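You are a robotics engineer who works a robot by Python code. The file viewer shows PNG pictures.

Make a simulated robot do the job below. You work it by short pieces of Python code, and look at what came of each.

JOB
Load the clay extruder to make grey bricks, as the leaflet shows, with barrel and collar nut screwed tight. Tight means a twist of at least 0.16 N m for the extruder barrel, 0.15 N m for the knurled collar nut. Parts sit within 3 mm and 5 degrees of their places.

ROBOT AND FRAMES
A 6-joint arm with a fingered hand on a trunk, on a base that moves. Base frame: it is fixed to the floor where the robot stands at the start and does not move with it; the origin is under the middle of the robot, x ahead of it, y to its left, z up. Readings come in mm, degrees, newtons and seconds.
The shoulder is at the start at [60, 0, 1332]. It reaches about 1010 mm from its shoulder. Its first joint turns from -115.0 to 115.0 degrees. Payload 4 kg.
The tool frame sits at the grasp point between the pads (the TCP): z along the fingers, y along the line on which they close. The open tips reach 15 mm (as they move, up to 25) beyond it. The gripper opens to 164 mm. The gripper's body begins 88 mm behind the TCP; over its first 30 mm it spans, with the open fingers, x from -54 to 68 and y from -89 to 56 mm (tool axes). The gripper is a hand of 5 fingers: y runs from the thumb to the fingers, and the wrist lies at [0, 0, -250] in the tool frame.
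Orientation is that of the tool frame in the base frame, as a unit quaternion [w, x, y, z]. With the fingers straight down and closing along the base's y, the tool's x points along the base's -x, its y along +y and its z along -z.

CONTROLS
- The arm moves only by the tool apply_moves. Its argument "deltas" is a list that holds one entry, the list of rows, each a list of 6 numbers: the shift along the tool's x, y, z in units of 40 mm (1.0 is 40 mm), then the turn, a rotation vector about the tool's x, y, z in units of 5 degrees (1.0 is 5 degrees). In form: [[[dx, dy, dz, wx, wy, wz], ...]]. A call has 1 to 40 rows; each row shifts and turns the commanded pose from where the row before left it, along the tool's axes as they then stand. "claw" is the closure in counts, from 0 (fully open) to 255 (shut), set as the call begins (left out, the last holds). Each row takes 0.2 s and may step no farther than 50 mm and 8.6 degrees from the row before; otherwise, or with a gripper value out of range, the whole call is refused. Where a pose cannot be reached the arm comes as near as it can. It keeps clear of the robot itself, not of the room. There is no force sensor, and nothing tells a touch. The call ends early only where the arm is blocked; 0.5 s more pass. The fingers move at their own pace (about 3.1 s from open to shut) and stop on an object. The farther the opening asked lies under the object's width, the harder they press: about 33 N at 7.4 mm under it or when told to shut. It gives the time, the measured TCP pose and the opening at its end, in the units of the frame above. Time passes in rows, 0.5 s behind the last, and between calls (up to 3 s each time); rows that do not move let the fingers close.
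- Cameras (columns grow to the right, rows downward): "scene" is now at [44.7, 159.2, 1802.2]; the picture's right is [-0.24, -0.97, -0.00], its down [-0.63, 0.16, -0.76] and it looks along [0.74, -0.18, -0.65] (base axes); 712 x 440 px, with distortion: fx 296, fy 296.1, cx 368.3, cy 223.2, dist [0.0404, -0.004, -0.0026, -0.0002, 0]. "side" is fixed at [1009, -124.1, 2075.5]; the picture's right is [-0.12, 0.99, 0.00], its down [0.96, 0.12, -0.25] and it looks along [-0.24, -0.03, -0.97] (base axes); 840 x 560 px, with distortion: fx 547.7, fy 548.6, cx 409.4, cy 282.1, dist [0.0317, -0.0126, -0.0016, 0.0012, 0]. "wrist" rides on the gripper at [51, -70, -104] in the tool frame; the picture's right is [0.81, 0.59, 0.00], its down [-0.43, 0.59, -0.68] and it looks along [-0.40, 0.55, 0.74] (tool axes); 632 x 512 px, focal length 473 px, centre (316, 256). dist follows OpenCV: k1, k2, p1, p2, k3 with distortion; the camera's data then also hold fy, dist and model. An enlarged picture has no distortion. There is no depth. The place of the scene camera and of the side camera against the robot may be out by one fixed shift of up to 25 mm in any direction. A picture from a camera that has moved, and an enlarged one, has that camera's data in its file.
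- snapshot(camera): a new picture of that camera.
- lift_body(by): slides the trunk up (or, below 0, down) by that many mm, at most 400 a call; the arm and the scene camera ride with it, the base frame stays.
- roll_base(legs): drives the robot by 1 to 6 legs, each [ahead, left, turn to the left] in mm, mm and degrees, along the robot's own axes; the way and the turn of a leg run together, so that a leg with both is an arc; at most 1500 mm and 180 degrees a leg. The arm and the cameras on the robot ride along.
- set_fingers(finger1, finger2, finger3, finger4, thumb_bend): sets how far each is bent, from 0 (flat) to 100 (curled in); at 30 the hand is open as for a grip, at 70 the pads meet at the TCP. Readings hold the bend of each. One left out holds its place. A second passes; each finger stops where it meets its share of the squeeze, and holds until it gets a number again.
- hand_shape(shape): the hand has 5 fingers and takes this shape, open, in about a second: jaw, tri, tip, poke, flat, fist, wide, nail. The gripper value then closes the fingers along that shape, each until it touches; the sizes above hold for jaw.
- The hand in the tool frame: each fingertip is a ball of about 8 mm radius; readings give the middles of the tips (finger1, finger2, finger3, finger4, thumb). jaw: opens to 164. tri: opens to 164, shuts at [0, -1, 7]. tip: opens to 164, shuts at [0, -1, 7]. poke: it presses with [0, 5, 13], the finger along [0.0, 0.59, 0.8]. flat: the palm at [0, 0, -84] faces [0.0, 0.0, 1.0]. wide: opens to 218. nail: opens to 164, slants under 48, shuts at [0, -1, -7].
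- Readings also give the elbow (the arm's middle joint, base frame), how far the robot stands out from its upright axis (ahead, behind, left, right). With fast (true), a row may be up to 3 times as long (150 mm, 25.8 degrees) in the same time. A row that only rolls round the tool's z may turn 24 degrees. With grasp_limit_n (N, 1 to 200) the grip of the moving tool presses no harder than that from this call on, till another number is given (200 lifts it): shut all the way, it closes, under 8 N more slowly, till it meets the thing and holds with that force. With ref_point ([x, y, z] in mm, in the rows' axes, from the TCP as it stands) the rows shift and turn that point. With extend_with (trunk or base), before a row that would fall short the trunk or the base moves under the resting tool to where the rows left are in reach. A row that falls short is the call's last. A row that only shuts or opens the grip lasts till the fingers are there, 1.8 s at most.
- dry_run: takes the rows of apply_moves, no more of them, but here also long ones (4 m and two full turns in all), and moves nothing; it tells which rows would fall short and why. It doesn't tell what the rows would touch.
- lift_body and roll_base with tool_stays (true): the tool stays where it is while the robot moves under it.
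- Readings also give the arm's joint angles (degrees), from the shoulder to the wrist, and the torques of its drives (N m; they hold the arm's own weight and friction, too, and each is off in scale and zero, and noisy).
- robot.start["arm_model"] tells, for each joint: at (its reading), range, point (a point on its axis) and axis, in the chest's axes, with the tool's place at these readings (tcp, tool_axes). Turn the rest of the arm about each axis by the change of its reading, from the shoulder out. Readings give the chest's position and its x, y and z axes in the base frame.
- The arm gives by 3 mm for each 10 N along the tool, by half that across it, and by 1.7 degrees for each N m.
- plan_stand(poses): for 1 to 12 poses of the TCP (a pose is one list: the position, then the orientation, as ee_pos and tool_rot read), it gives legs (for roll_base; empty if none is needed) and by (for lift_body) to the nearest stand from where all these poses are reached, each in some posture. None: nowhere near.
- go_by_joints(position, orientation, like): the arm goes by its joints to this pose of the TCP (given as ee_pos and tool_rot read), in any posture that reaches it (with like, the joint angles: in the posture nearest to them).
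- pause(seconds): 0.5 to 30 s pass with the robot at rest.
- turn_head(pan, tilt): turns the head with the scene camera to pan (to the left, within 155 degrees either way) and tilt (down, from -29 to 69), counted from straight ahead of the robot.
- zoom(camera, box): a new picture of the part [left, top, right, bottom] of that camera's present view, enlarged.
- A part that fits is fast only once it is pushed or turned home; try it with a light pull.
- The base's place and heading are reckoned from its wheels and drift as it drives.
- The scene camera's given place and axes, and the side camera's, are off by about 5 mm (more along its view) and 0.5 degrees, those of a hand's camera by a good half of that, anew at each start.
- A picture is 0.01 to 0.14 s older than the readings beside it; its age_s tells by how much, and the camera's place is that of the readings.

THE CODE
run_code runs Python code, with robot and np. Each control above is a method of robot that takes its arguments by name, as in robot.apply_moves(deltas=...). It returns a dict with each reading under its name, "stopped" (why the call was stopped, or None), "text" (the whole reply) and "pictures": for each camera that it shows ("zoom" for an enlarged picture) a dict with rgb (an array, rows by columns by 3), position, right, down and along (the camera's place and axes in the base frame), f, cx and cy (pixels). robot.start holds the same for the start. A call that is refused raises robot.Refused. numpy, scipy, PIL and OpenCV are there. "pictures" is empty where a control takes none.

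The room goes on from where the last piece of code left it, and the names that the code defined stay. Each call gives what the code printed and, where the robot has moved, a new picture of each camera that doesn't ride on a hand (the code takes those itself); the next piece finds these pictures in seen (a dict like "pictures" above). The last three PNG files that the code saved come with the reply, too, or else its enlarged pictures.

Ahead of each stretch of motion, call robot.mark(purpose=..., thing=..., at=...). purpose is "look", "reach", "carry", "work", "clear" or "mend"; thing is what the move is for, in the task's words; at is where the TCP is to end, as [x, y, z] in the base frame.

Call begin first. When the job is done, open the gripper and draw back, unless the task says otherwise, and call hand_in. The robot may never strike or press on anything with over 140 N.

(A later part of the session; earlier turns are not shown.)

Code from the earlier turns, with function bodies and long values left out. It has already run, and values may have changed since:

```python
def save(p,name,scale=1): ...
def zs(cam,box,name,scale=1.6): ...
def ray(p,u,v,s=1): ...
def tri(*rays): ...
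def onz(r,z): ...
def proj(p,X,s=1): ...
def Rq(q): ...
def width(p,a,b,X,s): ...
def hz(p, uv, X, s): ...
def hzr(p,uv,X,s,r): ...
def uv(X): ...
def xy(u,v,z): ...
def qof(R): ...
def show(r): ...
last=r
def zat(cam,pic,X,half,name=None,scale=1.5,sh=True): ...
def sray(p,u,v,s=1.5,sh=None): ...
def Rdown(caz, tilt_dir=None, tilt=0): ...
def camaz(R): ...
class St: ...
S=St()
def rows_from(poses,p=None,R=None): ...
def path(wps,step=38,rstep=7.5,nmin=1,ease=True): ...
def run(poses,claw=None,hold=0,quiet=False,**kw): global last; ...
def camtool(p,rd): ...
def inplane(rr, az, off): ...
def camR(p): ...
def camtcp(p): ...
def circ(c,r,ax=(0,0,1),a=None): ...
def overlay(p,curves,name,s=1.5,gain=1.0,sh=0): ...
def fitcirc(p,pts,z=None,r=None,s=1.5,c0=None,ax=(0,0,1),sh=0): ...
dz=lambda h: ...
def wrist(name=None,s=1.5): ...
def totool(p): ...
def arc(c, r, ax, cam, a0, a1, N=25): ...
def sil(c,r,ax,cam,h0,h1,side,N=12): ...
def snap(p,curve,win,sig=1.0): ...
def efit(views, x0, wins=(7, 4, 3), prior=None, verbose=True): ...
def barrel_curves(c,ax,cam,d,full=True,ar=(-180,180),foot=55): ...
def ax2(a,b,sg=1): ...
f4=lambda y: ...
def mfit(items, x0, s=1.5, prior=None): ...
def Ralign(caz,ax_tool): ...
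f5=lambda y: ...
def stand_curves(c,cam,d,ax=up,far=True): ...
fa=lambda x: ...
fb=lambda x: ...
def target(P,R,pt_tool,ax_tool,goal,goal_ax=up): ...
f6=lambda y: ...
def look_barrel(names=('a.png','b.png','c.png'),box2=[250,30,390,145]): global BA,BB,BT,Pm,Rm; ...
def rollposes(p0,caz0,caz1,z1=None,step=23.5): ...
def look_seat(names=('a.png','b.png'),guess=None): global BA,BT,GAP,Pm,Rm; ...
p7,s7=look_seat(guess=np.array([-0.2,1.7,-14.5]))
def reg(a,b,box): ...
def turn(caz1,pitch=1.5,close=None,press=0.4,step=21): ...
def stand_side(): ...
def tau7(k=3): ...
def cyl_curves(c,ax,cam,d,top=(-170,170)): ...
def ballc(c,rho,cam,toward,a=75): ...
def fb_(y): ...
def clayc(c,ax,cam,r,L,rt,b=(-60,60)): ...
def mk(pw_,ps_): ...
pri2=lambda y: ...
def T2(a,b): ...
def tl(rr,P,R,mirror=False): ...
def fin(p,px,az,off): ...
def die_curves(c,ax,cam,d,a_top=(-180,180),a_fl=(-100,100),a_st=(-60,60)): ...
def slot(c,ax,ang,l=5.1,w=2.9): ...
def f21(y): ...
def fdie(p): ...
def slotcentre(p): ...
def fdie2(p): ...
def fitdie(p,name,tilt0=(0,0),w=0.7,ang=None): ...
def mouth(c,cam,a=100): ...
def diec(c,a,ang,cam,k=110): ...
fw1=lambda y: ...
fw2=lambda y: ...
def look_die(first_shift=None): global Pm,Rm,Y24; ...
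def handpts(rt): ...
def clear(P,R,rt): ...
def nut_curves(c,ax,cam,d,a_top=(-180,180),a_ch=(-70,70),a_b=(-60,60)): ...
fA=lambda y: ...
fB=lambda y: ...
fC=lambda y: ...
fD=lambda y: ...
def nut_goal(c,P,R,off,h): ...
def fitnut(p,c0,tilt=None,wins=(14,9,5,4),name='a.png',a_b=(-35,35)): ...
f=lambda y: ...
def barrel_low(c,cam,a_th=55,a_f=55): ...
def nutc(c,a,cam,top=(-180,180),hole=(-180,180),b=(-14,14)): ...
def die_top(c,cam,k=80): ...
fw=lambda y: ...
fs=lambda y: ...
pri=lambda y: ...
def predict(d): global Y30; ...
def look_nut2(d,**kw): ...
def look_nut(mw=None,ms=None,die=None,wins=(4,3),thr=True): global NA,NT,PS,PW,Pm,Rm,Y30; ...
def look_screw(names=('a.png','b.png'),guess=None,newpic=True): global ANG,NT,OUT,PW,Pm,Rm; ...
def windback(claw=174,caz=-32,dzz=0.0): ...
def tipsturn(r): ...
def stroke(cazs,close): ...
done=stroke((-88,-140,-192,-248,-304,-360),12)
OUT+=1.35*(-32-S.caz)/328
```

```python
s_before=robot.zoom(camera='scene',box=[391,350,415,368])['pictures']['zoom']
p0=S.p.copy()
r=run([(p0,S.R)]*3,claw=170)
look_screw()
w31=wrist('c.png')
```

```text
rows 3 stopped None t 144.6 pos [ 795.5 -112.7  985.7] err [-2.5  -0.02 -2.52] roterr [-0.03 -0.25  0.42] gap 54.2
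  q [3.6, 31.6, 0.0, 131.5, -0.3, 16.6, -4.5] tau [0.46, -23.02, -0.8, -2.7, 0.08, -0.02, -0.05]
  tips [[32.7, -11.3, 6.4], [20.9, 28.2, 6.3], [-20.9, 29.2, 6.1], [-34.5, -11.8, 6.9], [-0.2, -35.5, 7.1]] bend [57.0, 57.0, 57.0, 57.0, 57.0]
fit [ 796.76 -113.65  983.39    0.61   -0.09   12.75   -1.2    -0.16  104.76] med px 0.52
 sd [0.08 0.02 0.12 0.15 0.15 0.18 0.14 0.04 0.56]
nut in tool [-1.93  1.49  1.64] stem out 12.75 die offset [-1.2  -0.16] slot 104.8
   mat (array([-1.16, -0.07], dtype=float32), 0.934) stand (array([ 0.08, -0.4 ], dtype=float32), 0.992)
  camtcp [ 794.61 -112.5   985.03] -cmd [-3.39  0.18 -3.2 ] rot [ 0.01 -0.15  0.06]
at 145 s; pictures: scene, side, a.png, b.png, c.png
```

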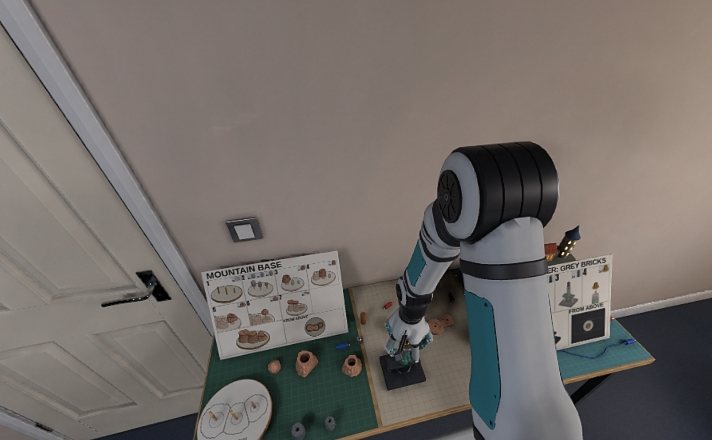

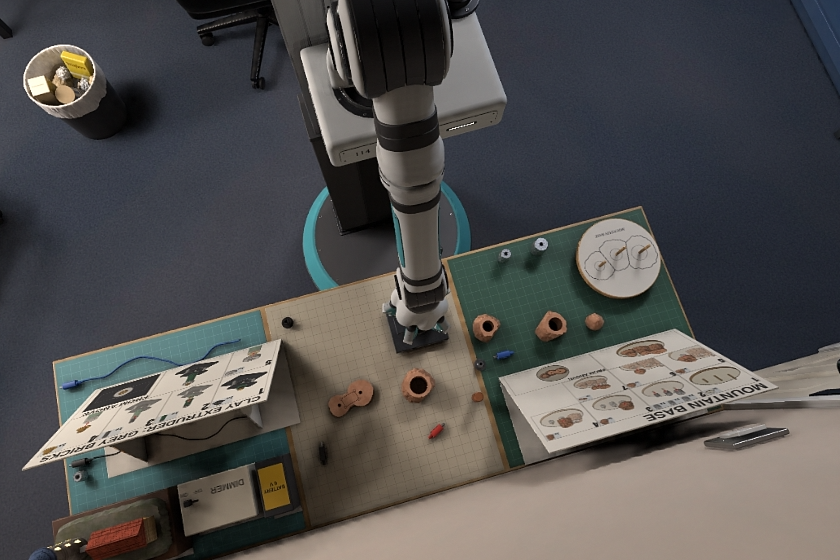

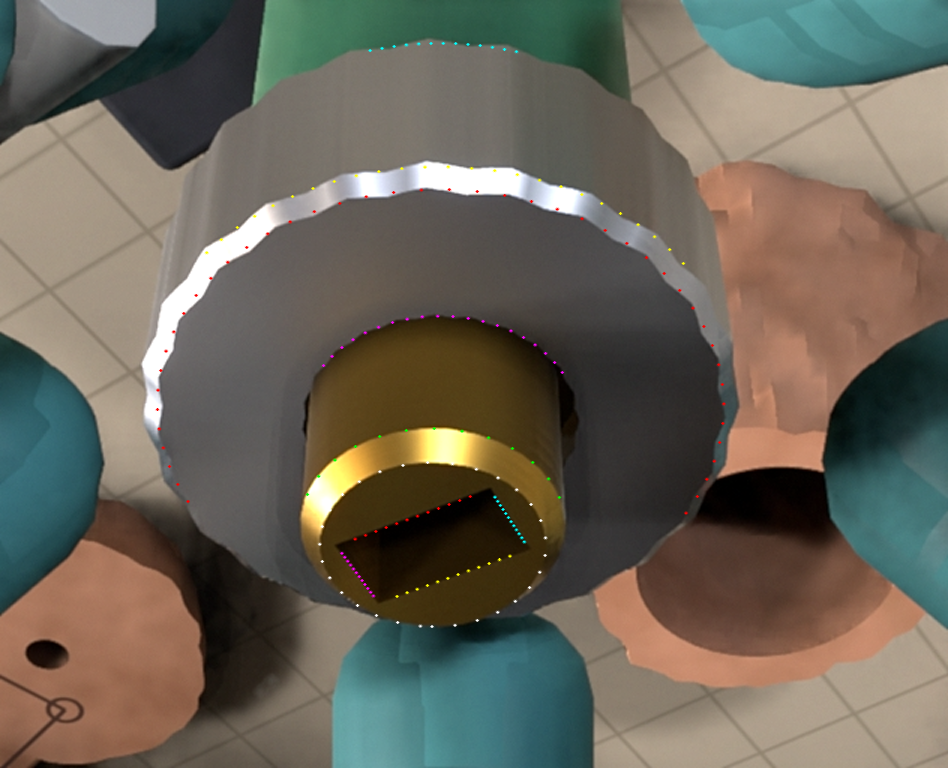

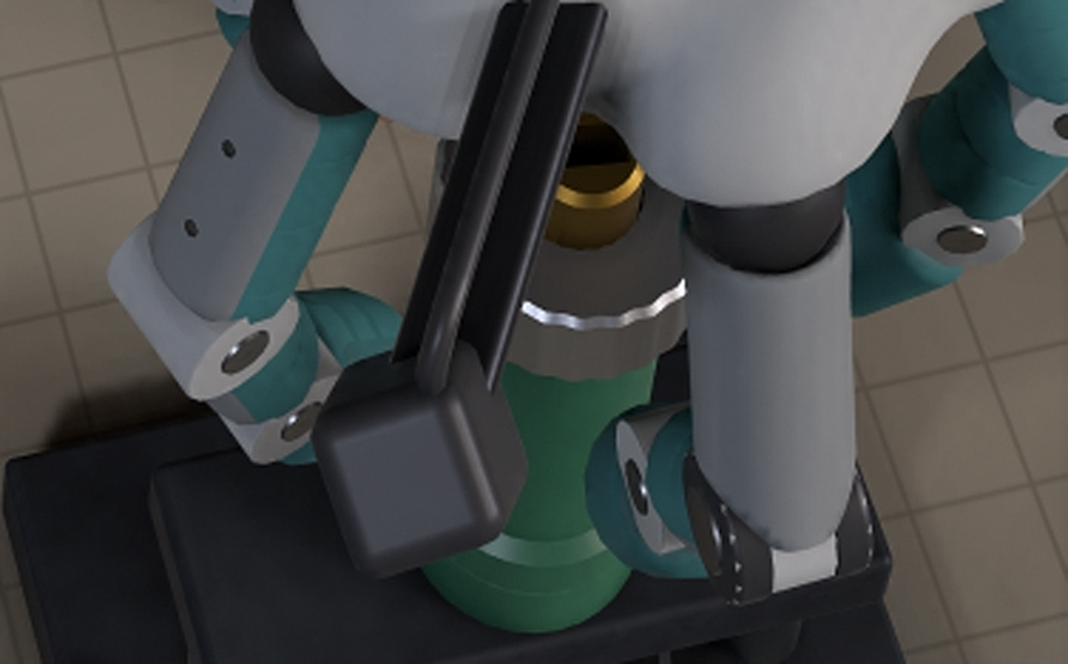

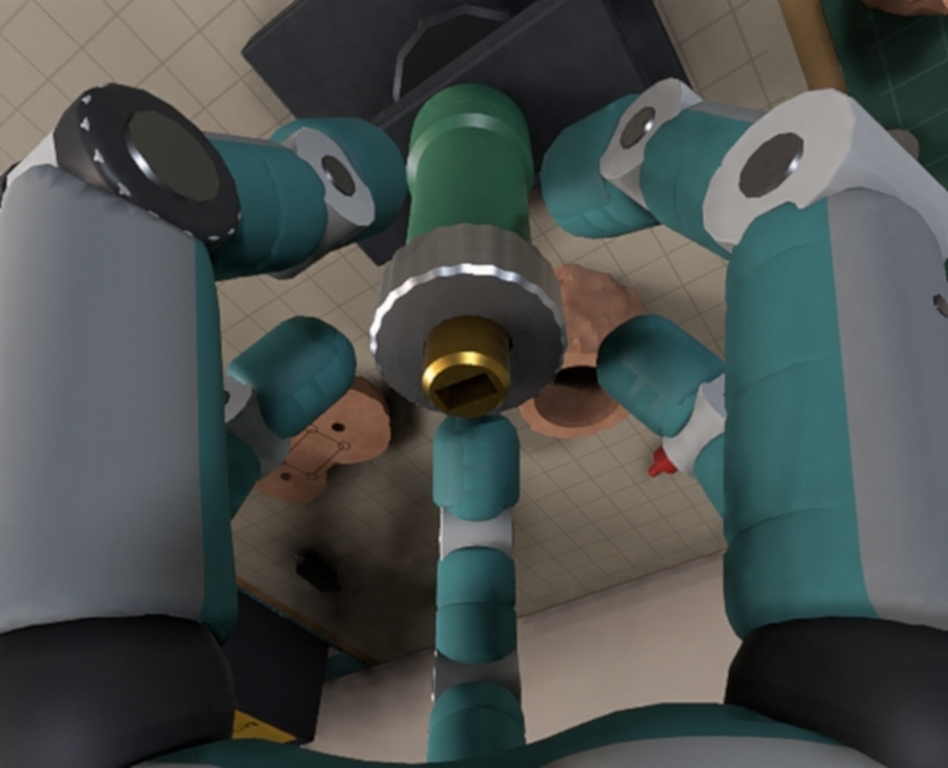

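```python
r=robot.snapshot(camera='side')
from PIL import Image
Image.fromarray(r['pictures']['side']['rgb']).save('side_now.png')
r=robot.snapshot(camera='scene')
Image.fromarray(r['pictures']['scene']['rgb']).save('scene_now.png')
r=robot.snapshot(camera='wrist')
Image.fromarray(r['pictures']['wrist']['rgb']).save('wrist_now.png')
print(r['text'])
```

```text
taken
at 145 s; pictures: side_now.png, scene_now.png, wrist_now.png
```

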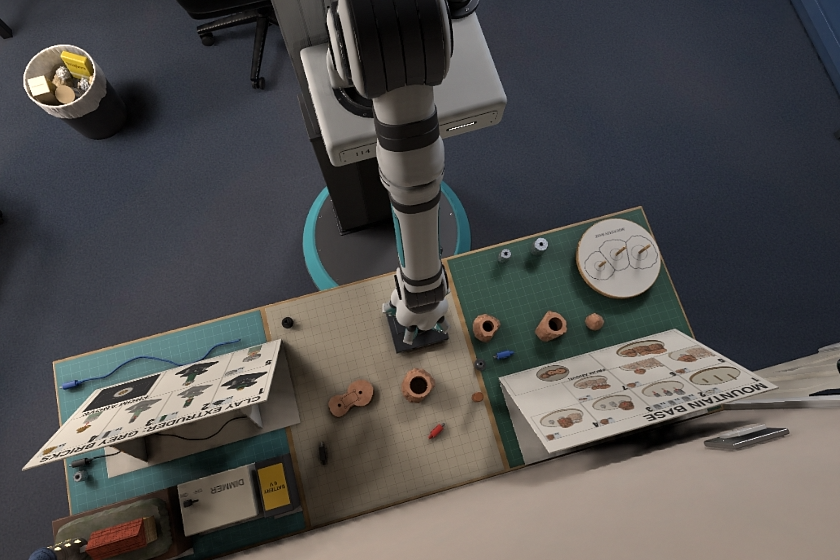

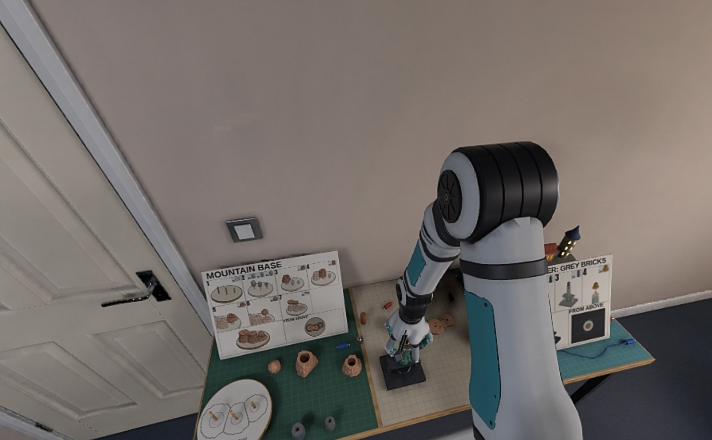

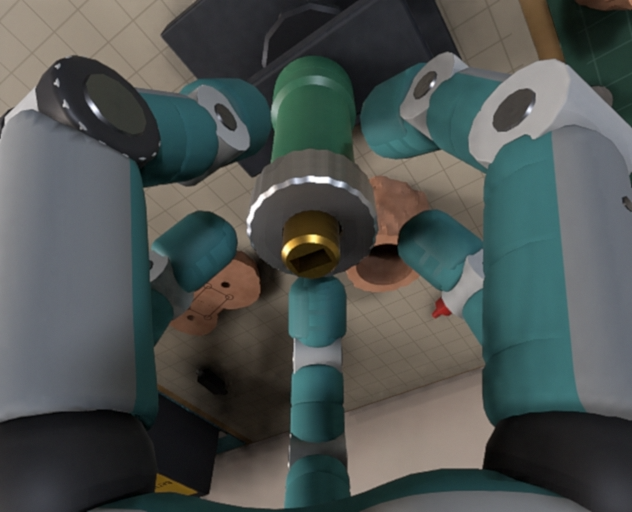

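```python
p=robot.zoom(camera='scene',box=[540,250,620,355])['pictures']['zoom']; save(p,'l1.png',1.3)
p=robot.zoom(camera='scene',box=[566,304,612,348])['pictures']['zoom']; save(p,'l2.png',1.3)
p=robot.zoom(camera='wrist',box=[230,40,400,300])['pictures']['zoom']; save(p,'l3.png',1.5)
print(S.p,S.caz, last['ee_pos'], last['joint torques'], last['fingertips'])
```

```text
[ 798.   -112.68  988.22] -192 [795.5, -112.7, 985.7] [0.46, -23.02, -0.8, -2.7, 0.08, -0.02, -0.05] [[32.7, -11.3, 6.4], [20.9, 28.2, 6.3], [-20.9, 29.2, 6.1], [-34.5, -11.8, 6.9], [-0.2, -35.5, 7.1]]
at 145 s; pictures: l1.png, l2.png, l3.png
```

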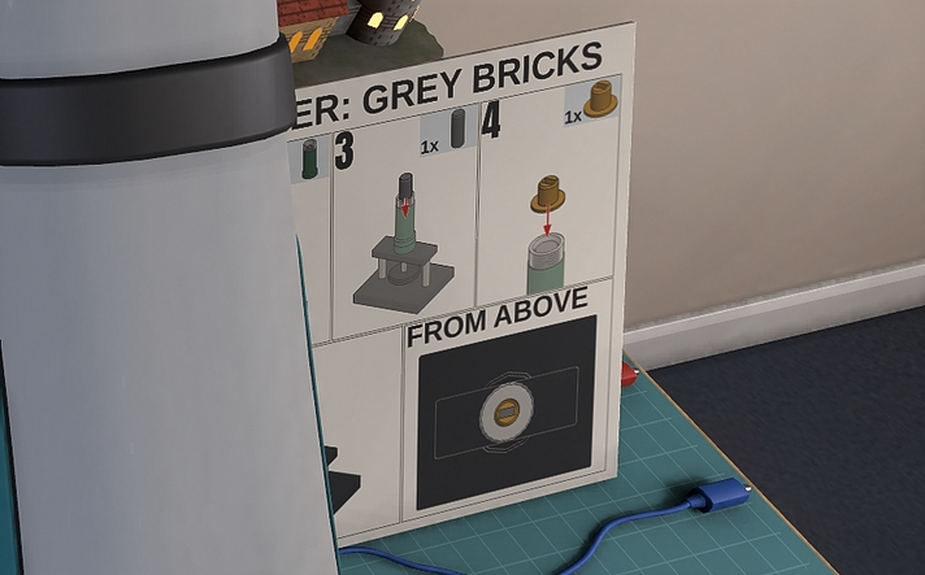

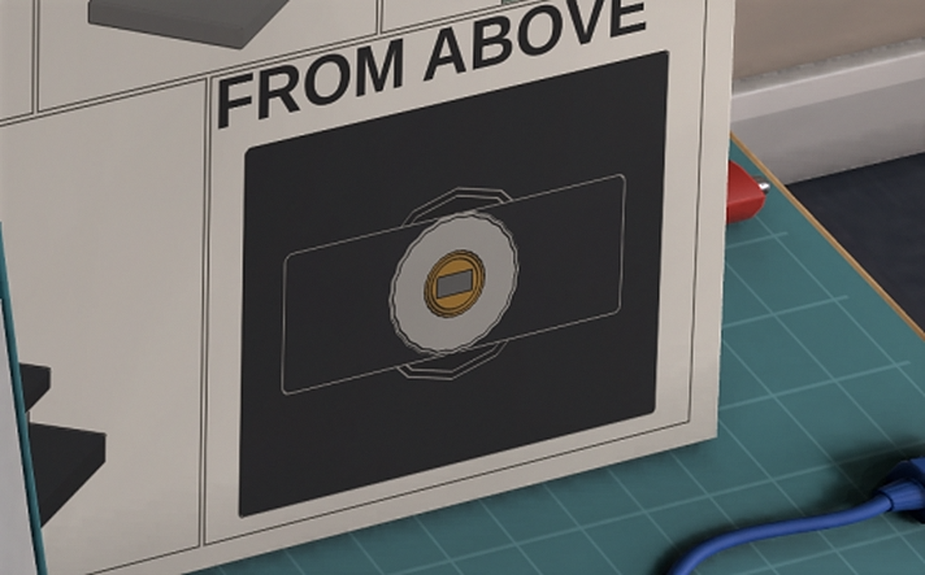

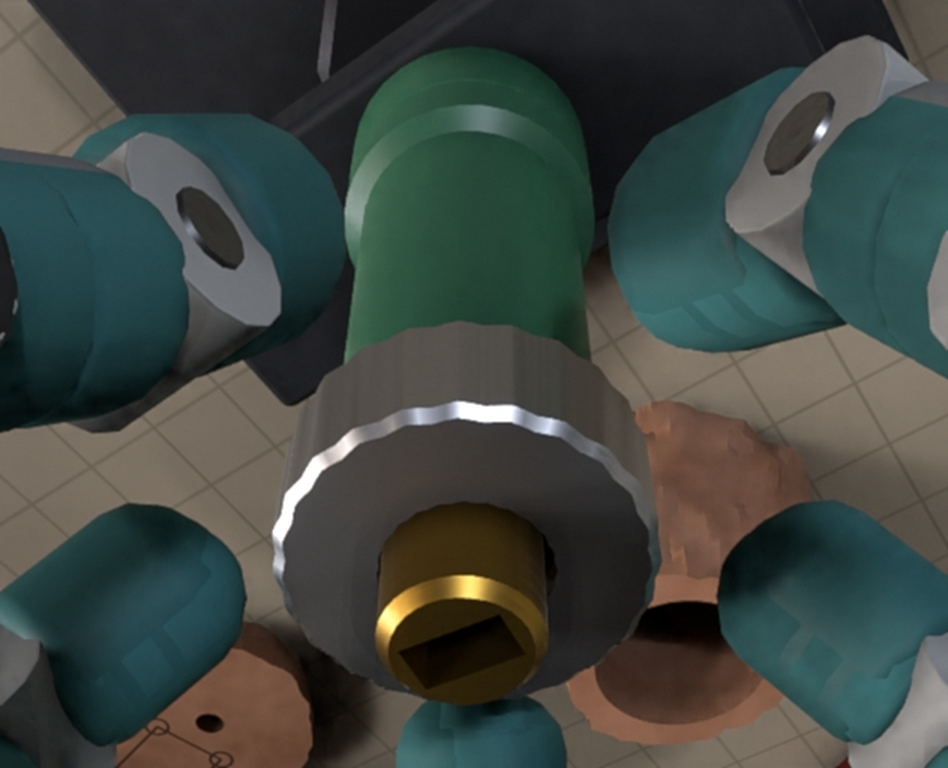

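```python
def bp(p,px,z):
    d=np.array(p['along'])+np.array(p['right'])*(px[0]-p['cx'])/p['f']+np.array(p['down'])*(px[1]-p['cy'])/p['f']
    c=np.array(p['position']); return c+d*(z-c[2])/d[2]
print(np.asarray(p['rgb']).shape)
k=np.asarray(p['rgb']).shape[1]/948
for nm,a,b in (('bridge',(275,135),(490,0)),('slot near',(400,652),(503,614)),('slot far',(420,695),(525,655))):
    A=bp(p,np.array(a)*k,900 if nm=='bridge' else 996);B=bp(p,np.array(b)*k,900 if nm=='bridge' else 996)
    print(nm,np.degrees(np.arctan2(*(B-A)[1::-1]))%180)
for i,(pp,RR,r) in enumerate(S.log):
    try: print(i,r['time_s'],np.round(pp,1),'caz',round(camaz(RR),1),'meas',round(camaz(Rq(r['tool_rot'])),1),'gap',r['finger_gap'],'J7',r['joint angles'][6],r['joint torques'][6],'tips',round(tipsturn(r),1))
    except Exception as e: print(i,e)
p2=robot.zoom(camera='wrist',box=[150,0,480,130])['pictures']['zoom']; save(p2,'b.png',2.2)
```

```text
(512, 632, 3)
bridge 109.4340822267044
slot near 104.8104240382593
slot far 106.33602922690405
0 6.3 [1137.6 -202.3  975. ] caz -99.9 meas -100.1 gap 46.6 J7 -114.6 -0.09 tips 0.7
1 8.4 [1154.5 -200.   879. ] caz -121.5 meas -121.3 gap 41.2 J7 -93.3 -0.1 tips -0.4
2 9.4 [1155.7 -200.4  879. ] caz -121.5 meas -121.3 gap 23.1 J7 -93.3 -0.05 tips 0.2
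3 13.1 [ 795.6 -116.6 1027.5] caz -111.9 meas -112.1 gap 21.9 J7 -94.9 -0.06 tips 0.0
4 14.5 [ 797.9 -117.   983.5] caz -112.0 meas -112.0 gap 21.9 J7 -96.5 -0.06 tips -1.0
5 15.7 [ 798.2 -115.6  970.7] caz -112.0 meas -112.0 gap 22.1 J7 -96.6 -0.08 tips 0.0
6 16.4 [ 798.  -116.   966.7] caz -112.0 meas -112.0 gap 22.0 J7 -97.4 0.01 tips 1.0
7 19.3 [ 797.9 -114.3  968.2] caz -32.0 meas -31.7 gap 41.1 J7 -164.6 0.0 tips -0.3
8 22.6 [ 797.9 -114.3  966.4] caz -176.0 meas -176.4 gap 22.8 J7 -19.4 -0.04 tips 1.0
9 24.9 [ 797.9 -114.3  965.6] caz 0.0 meas 0.1 gap 22.5 J7 163.5 -0.02 tips -0.9
10 29.6 [ 797.9 -114.3  965.6] caz -32.0 meas -31.5 gap 40.5 J7 -165.1 -0.03 tips -0.3
11 34.8 [ 797.9 -114.3  963.9] caz 0.0 meas -0.1 gap 24.2 J7 164.3 -0.02 tips -0.5
12 39.4 [ 797.9 -114.3  963.9] caz -32.0 meas -31.5 gap 41.0 J7 -164.6 0.01 tips 0.4
13 41.8 [ 797.9 -114.3  963.4] caz -104.0 meas -103.8 gap 23.4 J7 -93.0 -0.03 tips 0.4
14 42.9 [ 797.9 -114.3  963.1] caz -176.0 meas -176.0 gap 23.0 J7 -20.5 0.07 tips -1.0
15 44.1 [ 797.9 -114.3  962.8] caz 112.0 meas 112.0 gap 23.0 J7 52.2 0.06 tips -0.4
16 45.3 [ 797.9 -114.3  962.5] caz 40.0 meas 40.0 gap 23.8 J7 124.1 -0.02 tips 0.3
17 46.4 [ 797.9 -114.3  962.3] caz 0.0 meas -0.1 gap 23.8 J7 164.0 0.07 tips -1.2
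18 50.5 [ 797.9 -114.3  962.3] caz -104.0 meas -103.8 gap 40.6 J7 -91.9 0.06 tips -0.3
19 53.3 [ 797.9 -114.3  962.2] caz -158.0 meas -158.0 gap 24.5 J7 -39.0 0.04 tips 0.7
20 54.6 [ 797.9 -114.3  962.1] caz 148.0 meas 148.4 gap 24.6 J7 15.8 0.34 tips -9.6
21 56.9 [ 797.9 -114.3 1002.1] caz 152.0 meas 152.0 gap 39.7 J7 10.7 0.04 tips 0.2
22 59.1 [701.2  -2.7 924.9] caz 104.0 meas 104.0 gap 39.7 J7 85.5 -0.04 tips 0.2
23 60.5 [702.   -3.8 875.2] caz 104.0 meas 104.0 gap 39.7 J7 89.8 -0.02 tips 0.2
24 62.1 [701.8  -2.5 873.9] caz 104.0 meas 104.0 gap 14.5 J7 90.2 0.06 tips -1.3
25 64.5 [ 798.4 -114.3 1061.5] caz 104.0 meas 104.1 gap 13.7 J7 58.6 -0.02 tips -0.2
26 65.5 [ 796.9 -114.2 1038.8] caz 104.0 meas 104.1 gap 13.9 J7 60.5 -0.06 tips -0.2
27 67.4 [ 797.  -114.8  998.9] caz 104.0 meas 104.1 gap 13.8 J7 60.8 -0.09 tips -1.5
28 69.9 [ 797.  -114.8 1020.9] caz 104.0 meas 104.1 gap 28.4 J7 60.5 0.02 tips -0.4
29 73.0 [721.9 357.2 891. ] caz 125.9 meas 125.8 gap 28.4 J7 77.7 -0.06 tips -0.4
30 75.2 [721.5 355.7 842. ] caz 126.0 meas 126.0 gap 26.6 J7 79.8 -0.01 tips -0.4
31 75.9 [719.2 358.  840.6] caz 126.0 meas 126.0 gap 26.6 J7 80.1 0.01 tips -0.4
32 77.5 [719.3 357.9 840.6] caz 126.0 meas 125.9 gap 10.7 J7 80.2 -0.07 tips -0.3
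33 81.2 [ 797.4 -114.3 1046.5] caz 113.9 meas 114.2 gap 10.7 J7 47.8 -0.02 tips -0.0
34 82.6 [ 796.8 -113.9 1008. ] caz 114.3 meas 114.3 gap 10.7 J7 53.6 0.02 tips -0.0
35 83.4 [ 798.6 -113.2 1005.5] caz 114.3 meas 114.3 gap 10.7 J7 53.6 0.02 tips -0.0
36 84.4 [ 798.7 -113.   999.6] caz 114.3 meas 114.3 gap 10.7 J7 53.8 0.02 tips -0.0
37 85.0 [ 798.4 -112.8  997.8] caz 114.3 meas 114.1 gap 10.7 J7 54.2 0.02 tips -0.0
38 86.6 [ 798.4 -112.8 1029.8] caz 114.3 meas 114.2 gap 57.6 J7 53.2 -0.05 tips -0.2
39 90.3 [ 882.  -322.1  893. ] caz -152.0 meas -151.8 gap 59.3 J7 -65.9 0.01 tips -0.4
40 91.8 [ 887.8 -344.7  851.8] caz -152.0 meas -152.0 gap 59.3 J7 -67.8 0.03 tips -0.4
41 92.9 [ 890.8 -344.5  836.6] caz -152.0 meas -151.8 gap 59.6 J7 -68.3 0.01 tips -0.5
42 94.4 [ 889.7 -344.9  838.5] caz -152.0 meas -151.8 gap 33.7 J7 -67.9 0.04 tips -0.9
43 99.2 [ 797.6 -114.  1047. ] caz -40.0 meas -39.9 gap 33.4 J7 -159.0 -0.05 tips -0.2
44 100.7 [ 801.5 -113.3 1003.8] caz -40.0 meas -39.9 gap 33.4 J7 -165.0 -0.11 tips -0.2
45 101.7 [ 799.5 -114.7 1001.3] caz -40.0 meas -39.9 gap 33.4 J7 -165.4 -0.05 tips -0.2
46 103.1 [ 800.  -114.4  992.8] caz -40.0 meas -39.9 gap 33.4 J7 -166.2 0.0 tips -0.3
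47 103.8 [ 799.8 -113.9  990.2] caz -40.0 meas -39.9 gap 33.2 J7 -166.3 0.0 tips -0.5
48 104.8 [ 797.3 -112.1  992.2] caz -32.0 meas -31.9 gap 45.0 J7 -165.2 -0.03 tips 0.3
49 108.0 [ 797.3 -112.1  991.1] caz -176.0 meas -176.0 gap 33.7 J7 -19.1 0.0 tips 1.6
50 110.4 [ 798.  -112.7  990.4] caz 0.0 meas 0.1 gap 33.4 J7 163.2 0.09 tips -1.0
51 115.5 [ 798.  -112.7  990.8] caz -32.0 meas -31.6 gap 52.1 J7 -165.0 0.05 tips 0.2
52 120.3 [ 798.  -112.7  989.2] caz 0.0 meas 0.1 gap 32.0 J7 163.2 0.03 tips -0.1
53 125.5 [ 798.  -112.7  989.6] caz -32.0 meas -31.7 gap 53.5 J7 -164.6 0.0 tips -0.4
54 128.9 [ 798.  -112.7  989.1] caz -140.0 meas -140.0 gap 34.1 J7 -57.1 -0.09 tips 1.3
55 130.2 [ 798.  -112.7  988.8] caz 144.0 meas 143.9 gap 35.0 J7 20.0 0.03 tips 0.7
56 131.5 [ 798.  -112.7  988.5] caz 72.0 meas 71.8 gap 34.9 J7 91.9 0.01 tips -0.8
57 132.6 [ 798.  -112.7  988.2] caz 0.0 meas -0.2 gap 34.9 J7 164.3 0.02 tips 0.1
58 137.7 [ 798.  -112.7  988.8] caz -32.0 meas -31.6 gap 53.7 J7 -165.1 0.04 tips -0.5
59 140.5 [ 798.  -112.7  988.6] caz -88.0 meas -88.0 gap 35.2 J7 -108.9 -0.04 tips -1.6
60 141.7 [ 798.  -112.7  988.4] caz -140.0 meas -139.9 gap 35.2 J7 -56.5 0.1 tips -2.2
61 142.9 [ 798.  -112.7  988.2] caz 168.0 meas 168.7 gap 35.2 J7 -4.8 0.42 tips -3.8
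62 144.6 [ 798.  -112.7  988.2] caz 168.0 meas 168.4 gap 54.2 J7 -4.5 -0.05 tips -0.3
at 145 s; pictures: b.png
```

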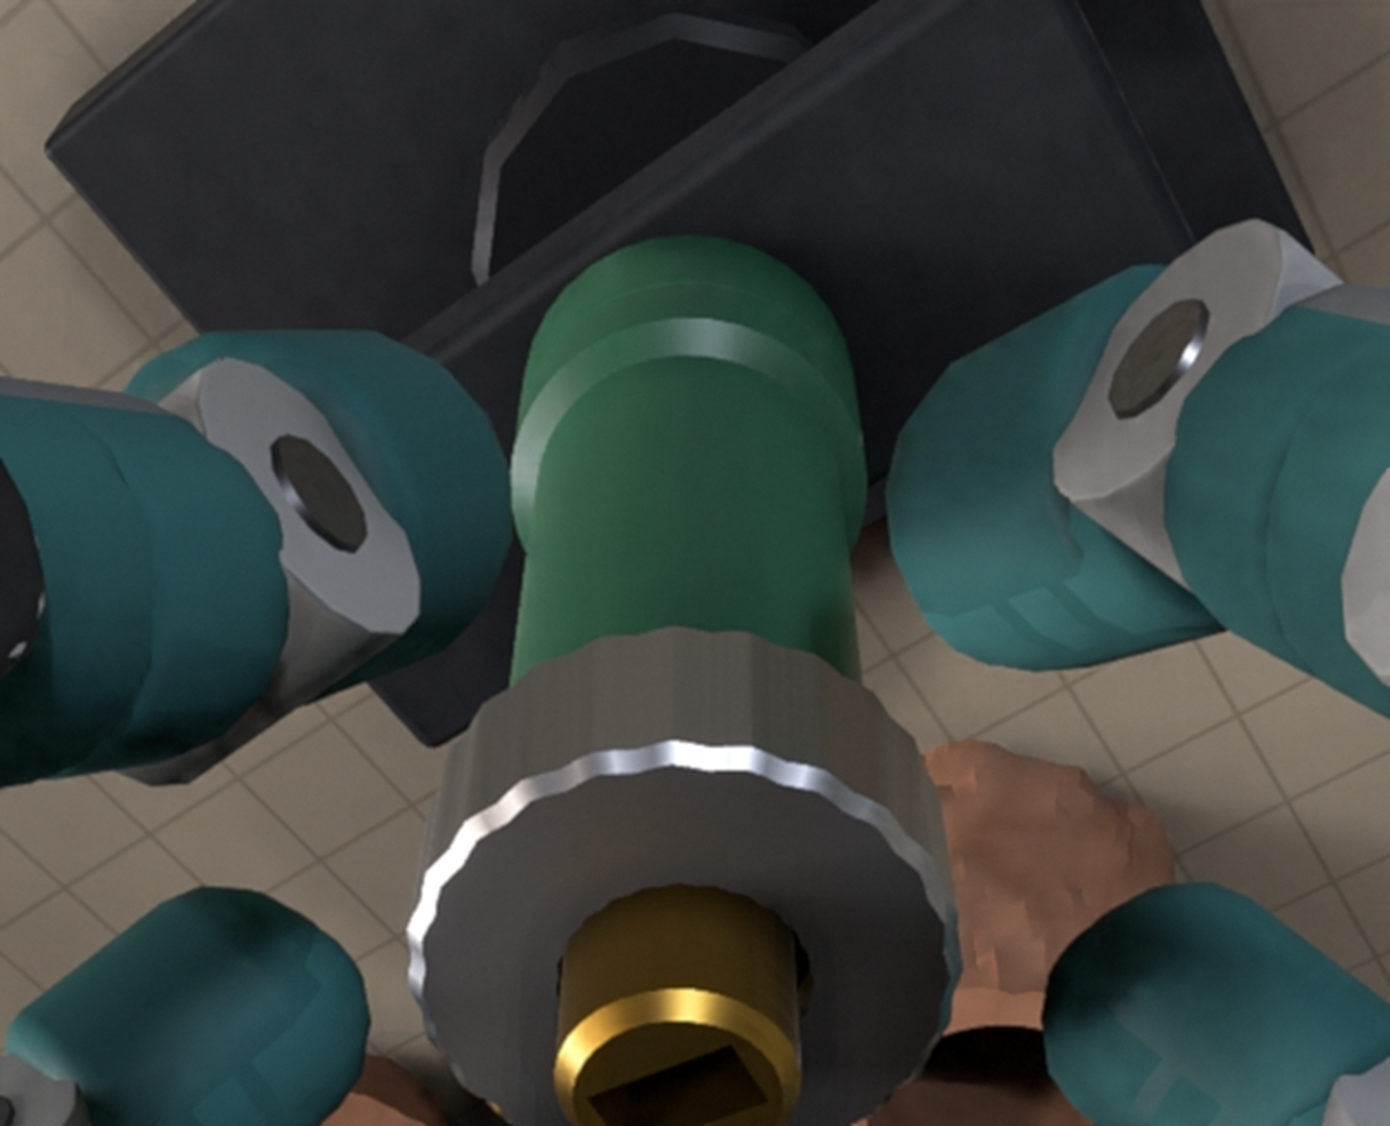

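```python
from scipy.ndimage import gaussian_filter, map_coordinates
def linefit(p,a,b,z,w=4,sig=1.2,sign=None):
    g=gaussian_filter(np.asarray(p['rgb']).astype(float).mean(2),sig)
    a=np.array(a,float);b=np.array(b,float);d=(b-a)/np.linalg.norm(b-a);nn=np.array([-d[1],d[0]])
    ts=np.linspace(0,1,60); best=None
    for o1 in np.arange(-w,w+.01,.1):
        for o2 in np.arange(-w,w+.01,.1):
            P=(a+nn*o1)[None]*(1-ts[:,None])+(b+nn*o2)[None]*ts[:,None]
            v=(map_coordinates(g,(P+nn*.8).T[::-1],order=1)-map_coordinates(g,(P-nn*.8).T[::-1],order=1)).mean()
            s=abs(v) if sign is None else v*sign
            if best is None or s>best[0]: best=(s,o1,o2)
    A=bp(p,a+nn*best[1],z);B=bp(p,b+nn*best[2],z)
    return round(np.degrees(np.arctan2(*(B-A)[1::-1]))%180,1),np.round(best,1)
print(np.asarray(p2['rgb']).shape)
for nm,a,b in (('bridge low',(410,338),(890,15)),('base left',(55,158),(190,320)),('base top',(85,97),(195,8)),('bridge end',(1085,15),(1185,220)),('base right',(1205,10),(1295,205))):
    print(nm,linefit(p2,np.array(a)/2.2,np.array(b)/2.2,900,w=3))
p3=robot.zoom(camera='wrist',box=[265,215,360,295])['pictures']['zoom']; save(p3,'s.png',1.5)
look_screw()
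```

```text
(512, 632, 3)
bridge low (np.float64(110.8), array([ 2.4, -3. , -3. ]))
base left (np.float64(22.4), array([20.6,  2.3,  0.9]))
base top (np.float64(112.2), array([20.7, -1.9, -3. ]))
bridge end (np.float64(22.2), array([ 3. , -0.4, -0.8]))
base right (np.float64(22.3), array([17.5,  0.3,  0.6]))
fit [ 796.78 -113.66  983.35    0.63   -0.13   12.77   -1.21   -0.16  104.78] med px 0.56
 sd [0.08 0.02 0.12 0.15 0.15 0.18 0.14 0.04 0.57]
nut in tool [-1.94  1.5   1.68] stem out 12.77 die offset [-1.21 -0.16] slot 104.8
   mat (array([-1.16, -0.07], dtype=float32), 0.939) stand (array([ 0.07, -0.41], dtype=float32), 0.991)
at 145 s; pictures: s.png, a.png, b.png
```

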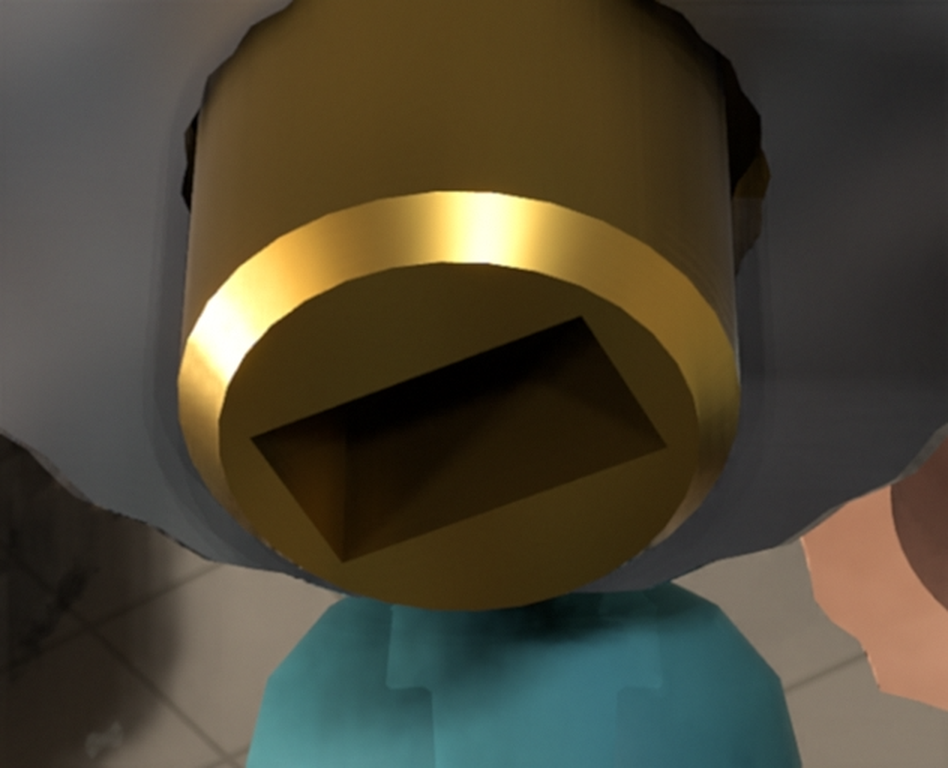

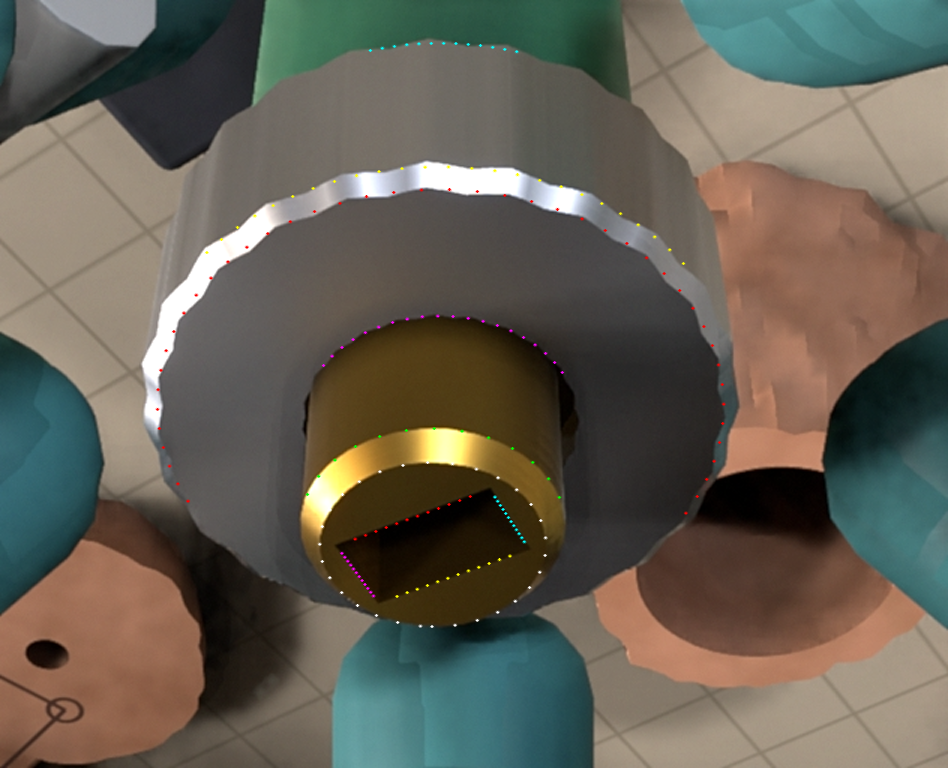

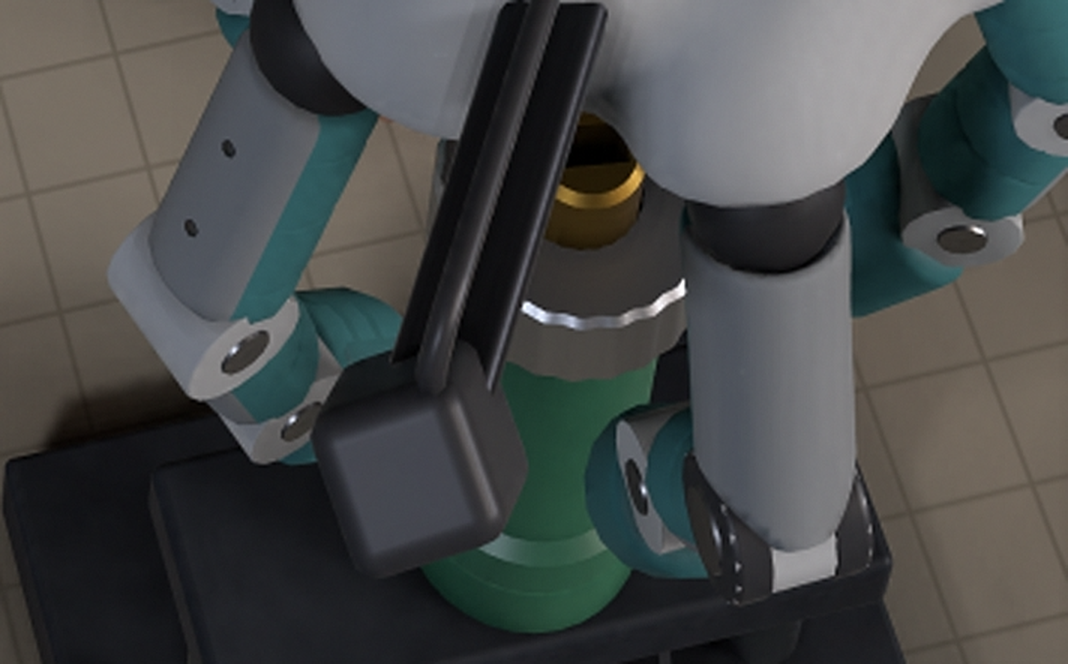

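```python
def circ(r):
    T_=np.array(r['fingertips'])[:,:2]; A=np.c_[2*T_,np.ones(5)]; s=np.linalg.lstsq(A,(T_**2).sum(1),rcond=None)[0]
    return np.round(s[:2],2),round(float(np.sqrt(s[2]+s[:2]@s[:2])),2)
for i in (19,20,58,59,60,61,62): print(i,circ(S.log[i][2]))
zt=S.p[2]-36
robot.mark(purpose='mend',thing='extruder barrel (ease it back so that the die slot lines up as in the leaflet)',at=[795.5,-113.0,950.0])
p0=S.p.copy()
r=run([(p0-dz(h),S.R) for h in (12,26,36)])
pw=robot.snapshot(camera='wrist')['pictures']['wrist']; save(pw,'w0.png',1.5)
```

```text
19 (array([-0.75, -0.69]), 19.26)
20 (array([-0.91, -0.54]), 19.29)
58 (array([0.3 , 0.02]), 33.86)
59 (array([ 0.75, -1.05]), 24.31)
60 (array([ 0.73, -1.05]), 24.3)
61 (array([ 0.18, -1.02]), 24.32)
62 (array([-0.9, -0. ]), 35.52)
rows 3 stopped None t 145.6 pos [ 794.7 -111.4  949.8] err [-3.3   1.28 -2.42] roterr [-0.09 -0.35  0.42] gap 54.2
  q [3.5, 37.8, 0.0, 129.6, -0.4, 12.3, -4.3] tau [0.87, -24.56, -0.67, -1.88, 0.06, -0.09, -0.07]
  tips [[32.7, -11.3, 6.4], [20.9, 28.2, 6.3], [-20.9, 29.2, 6.1], [-34.5, -11.8, 6.9], [-0.2, -35.5, 7.1]] bend [57.0, 57.0, 57.0, 57.0, 57.0]
at 146 s; pictures: scene, side, w0.png
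```

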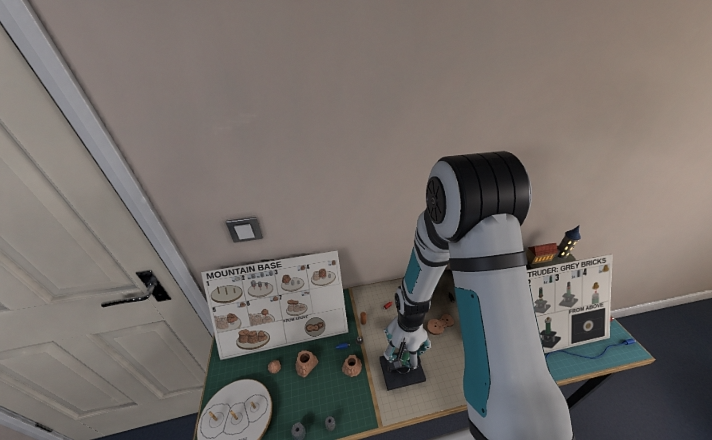

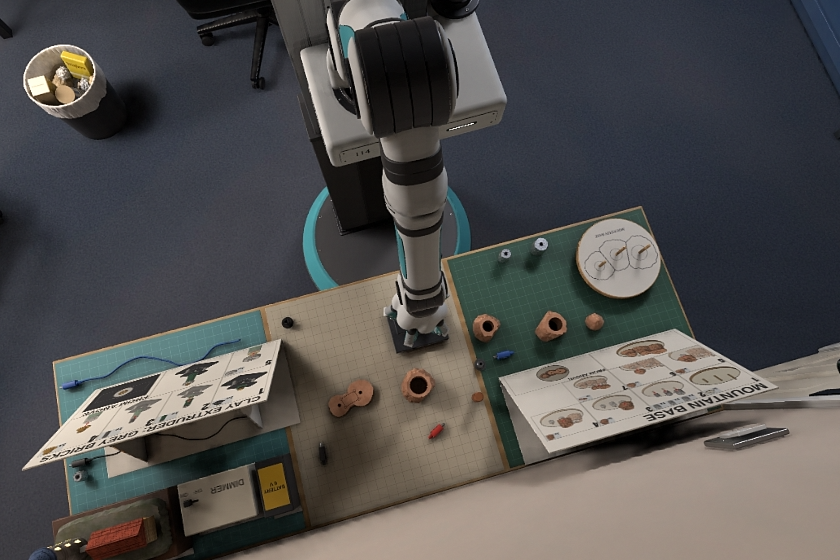

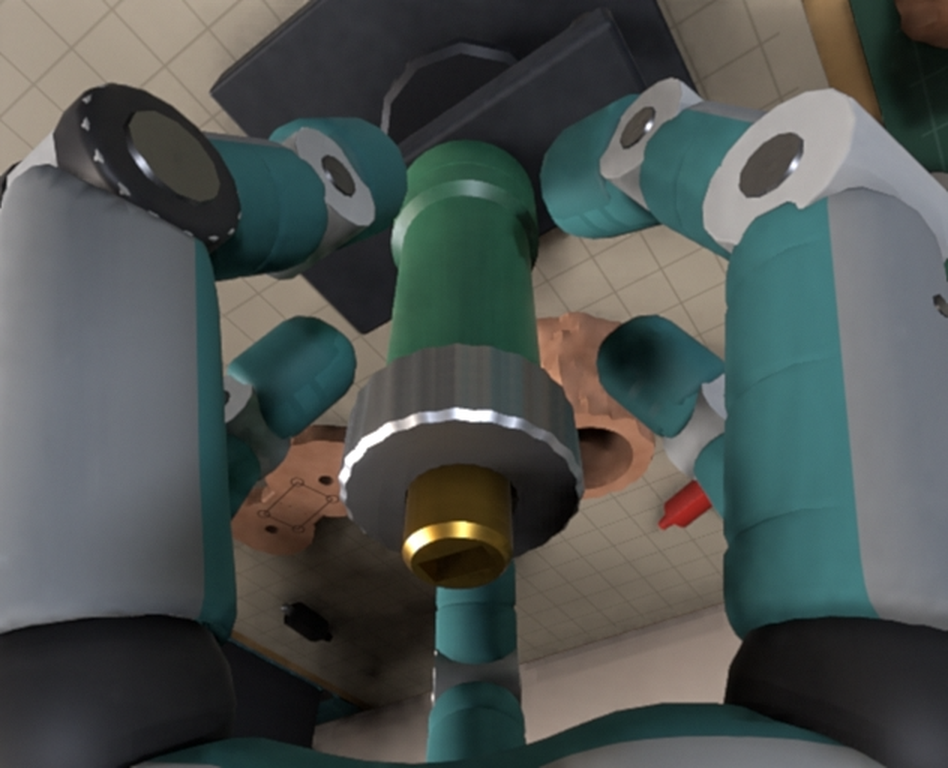

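```python
p1=S.p+np.array([0.8,-1.7,0])
r=run([(p1,S.R)]*4,claw=255,grasp_limit_n=15); print(circ(r),tipsturn(r))
PZ=[]
def look_slot(name):
    p=robot.zoom(camera='wrist',box=[215,260,400,410])['pictures']['zoom']; PZ.append(p)
    q=robot.zoom(camera='wrist',box=[255,325,360,410])['pictures']['zoom']; PZ.append(q); save(q,name,1.5,) 
    return p,q
pa,qa=look_slot('s0.png')
pw=robot.snapshot(camera='wrist')['pictures']['wrist']; save(pw,'w0.png',1.5)
```

```text
rows 4 stopped None t 147.0 pos [ 796.  -114.3  951.7] err [-2.8   0.08 -0.52] roterr [-0.09 -0.35  0.42] gap 28.0
  q [3.9, 37.8, 0.0, 129.6, -0.4, 12.4, -4.7] tau [-0.16, -24.49, -0.49, -2.99, 0.09, -0.19, 0.0]
  tips [[20.8, -6.8, 8.4], [11.5, 17.4, 7.3], [-12.9, 18.0, 6.8], [-18.8, -5.9, 7.5], [0.1, -23.2, 5.3]] bend [63.0, 64.0, 63.0, 64.0, 62.0]
(array([ 0.46, -0.54]), 21.6) 0.3466046195650108
at 147 s; pictures: scene, side, s0.png, w0.png
```

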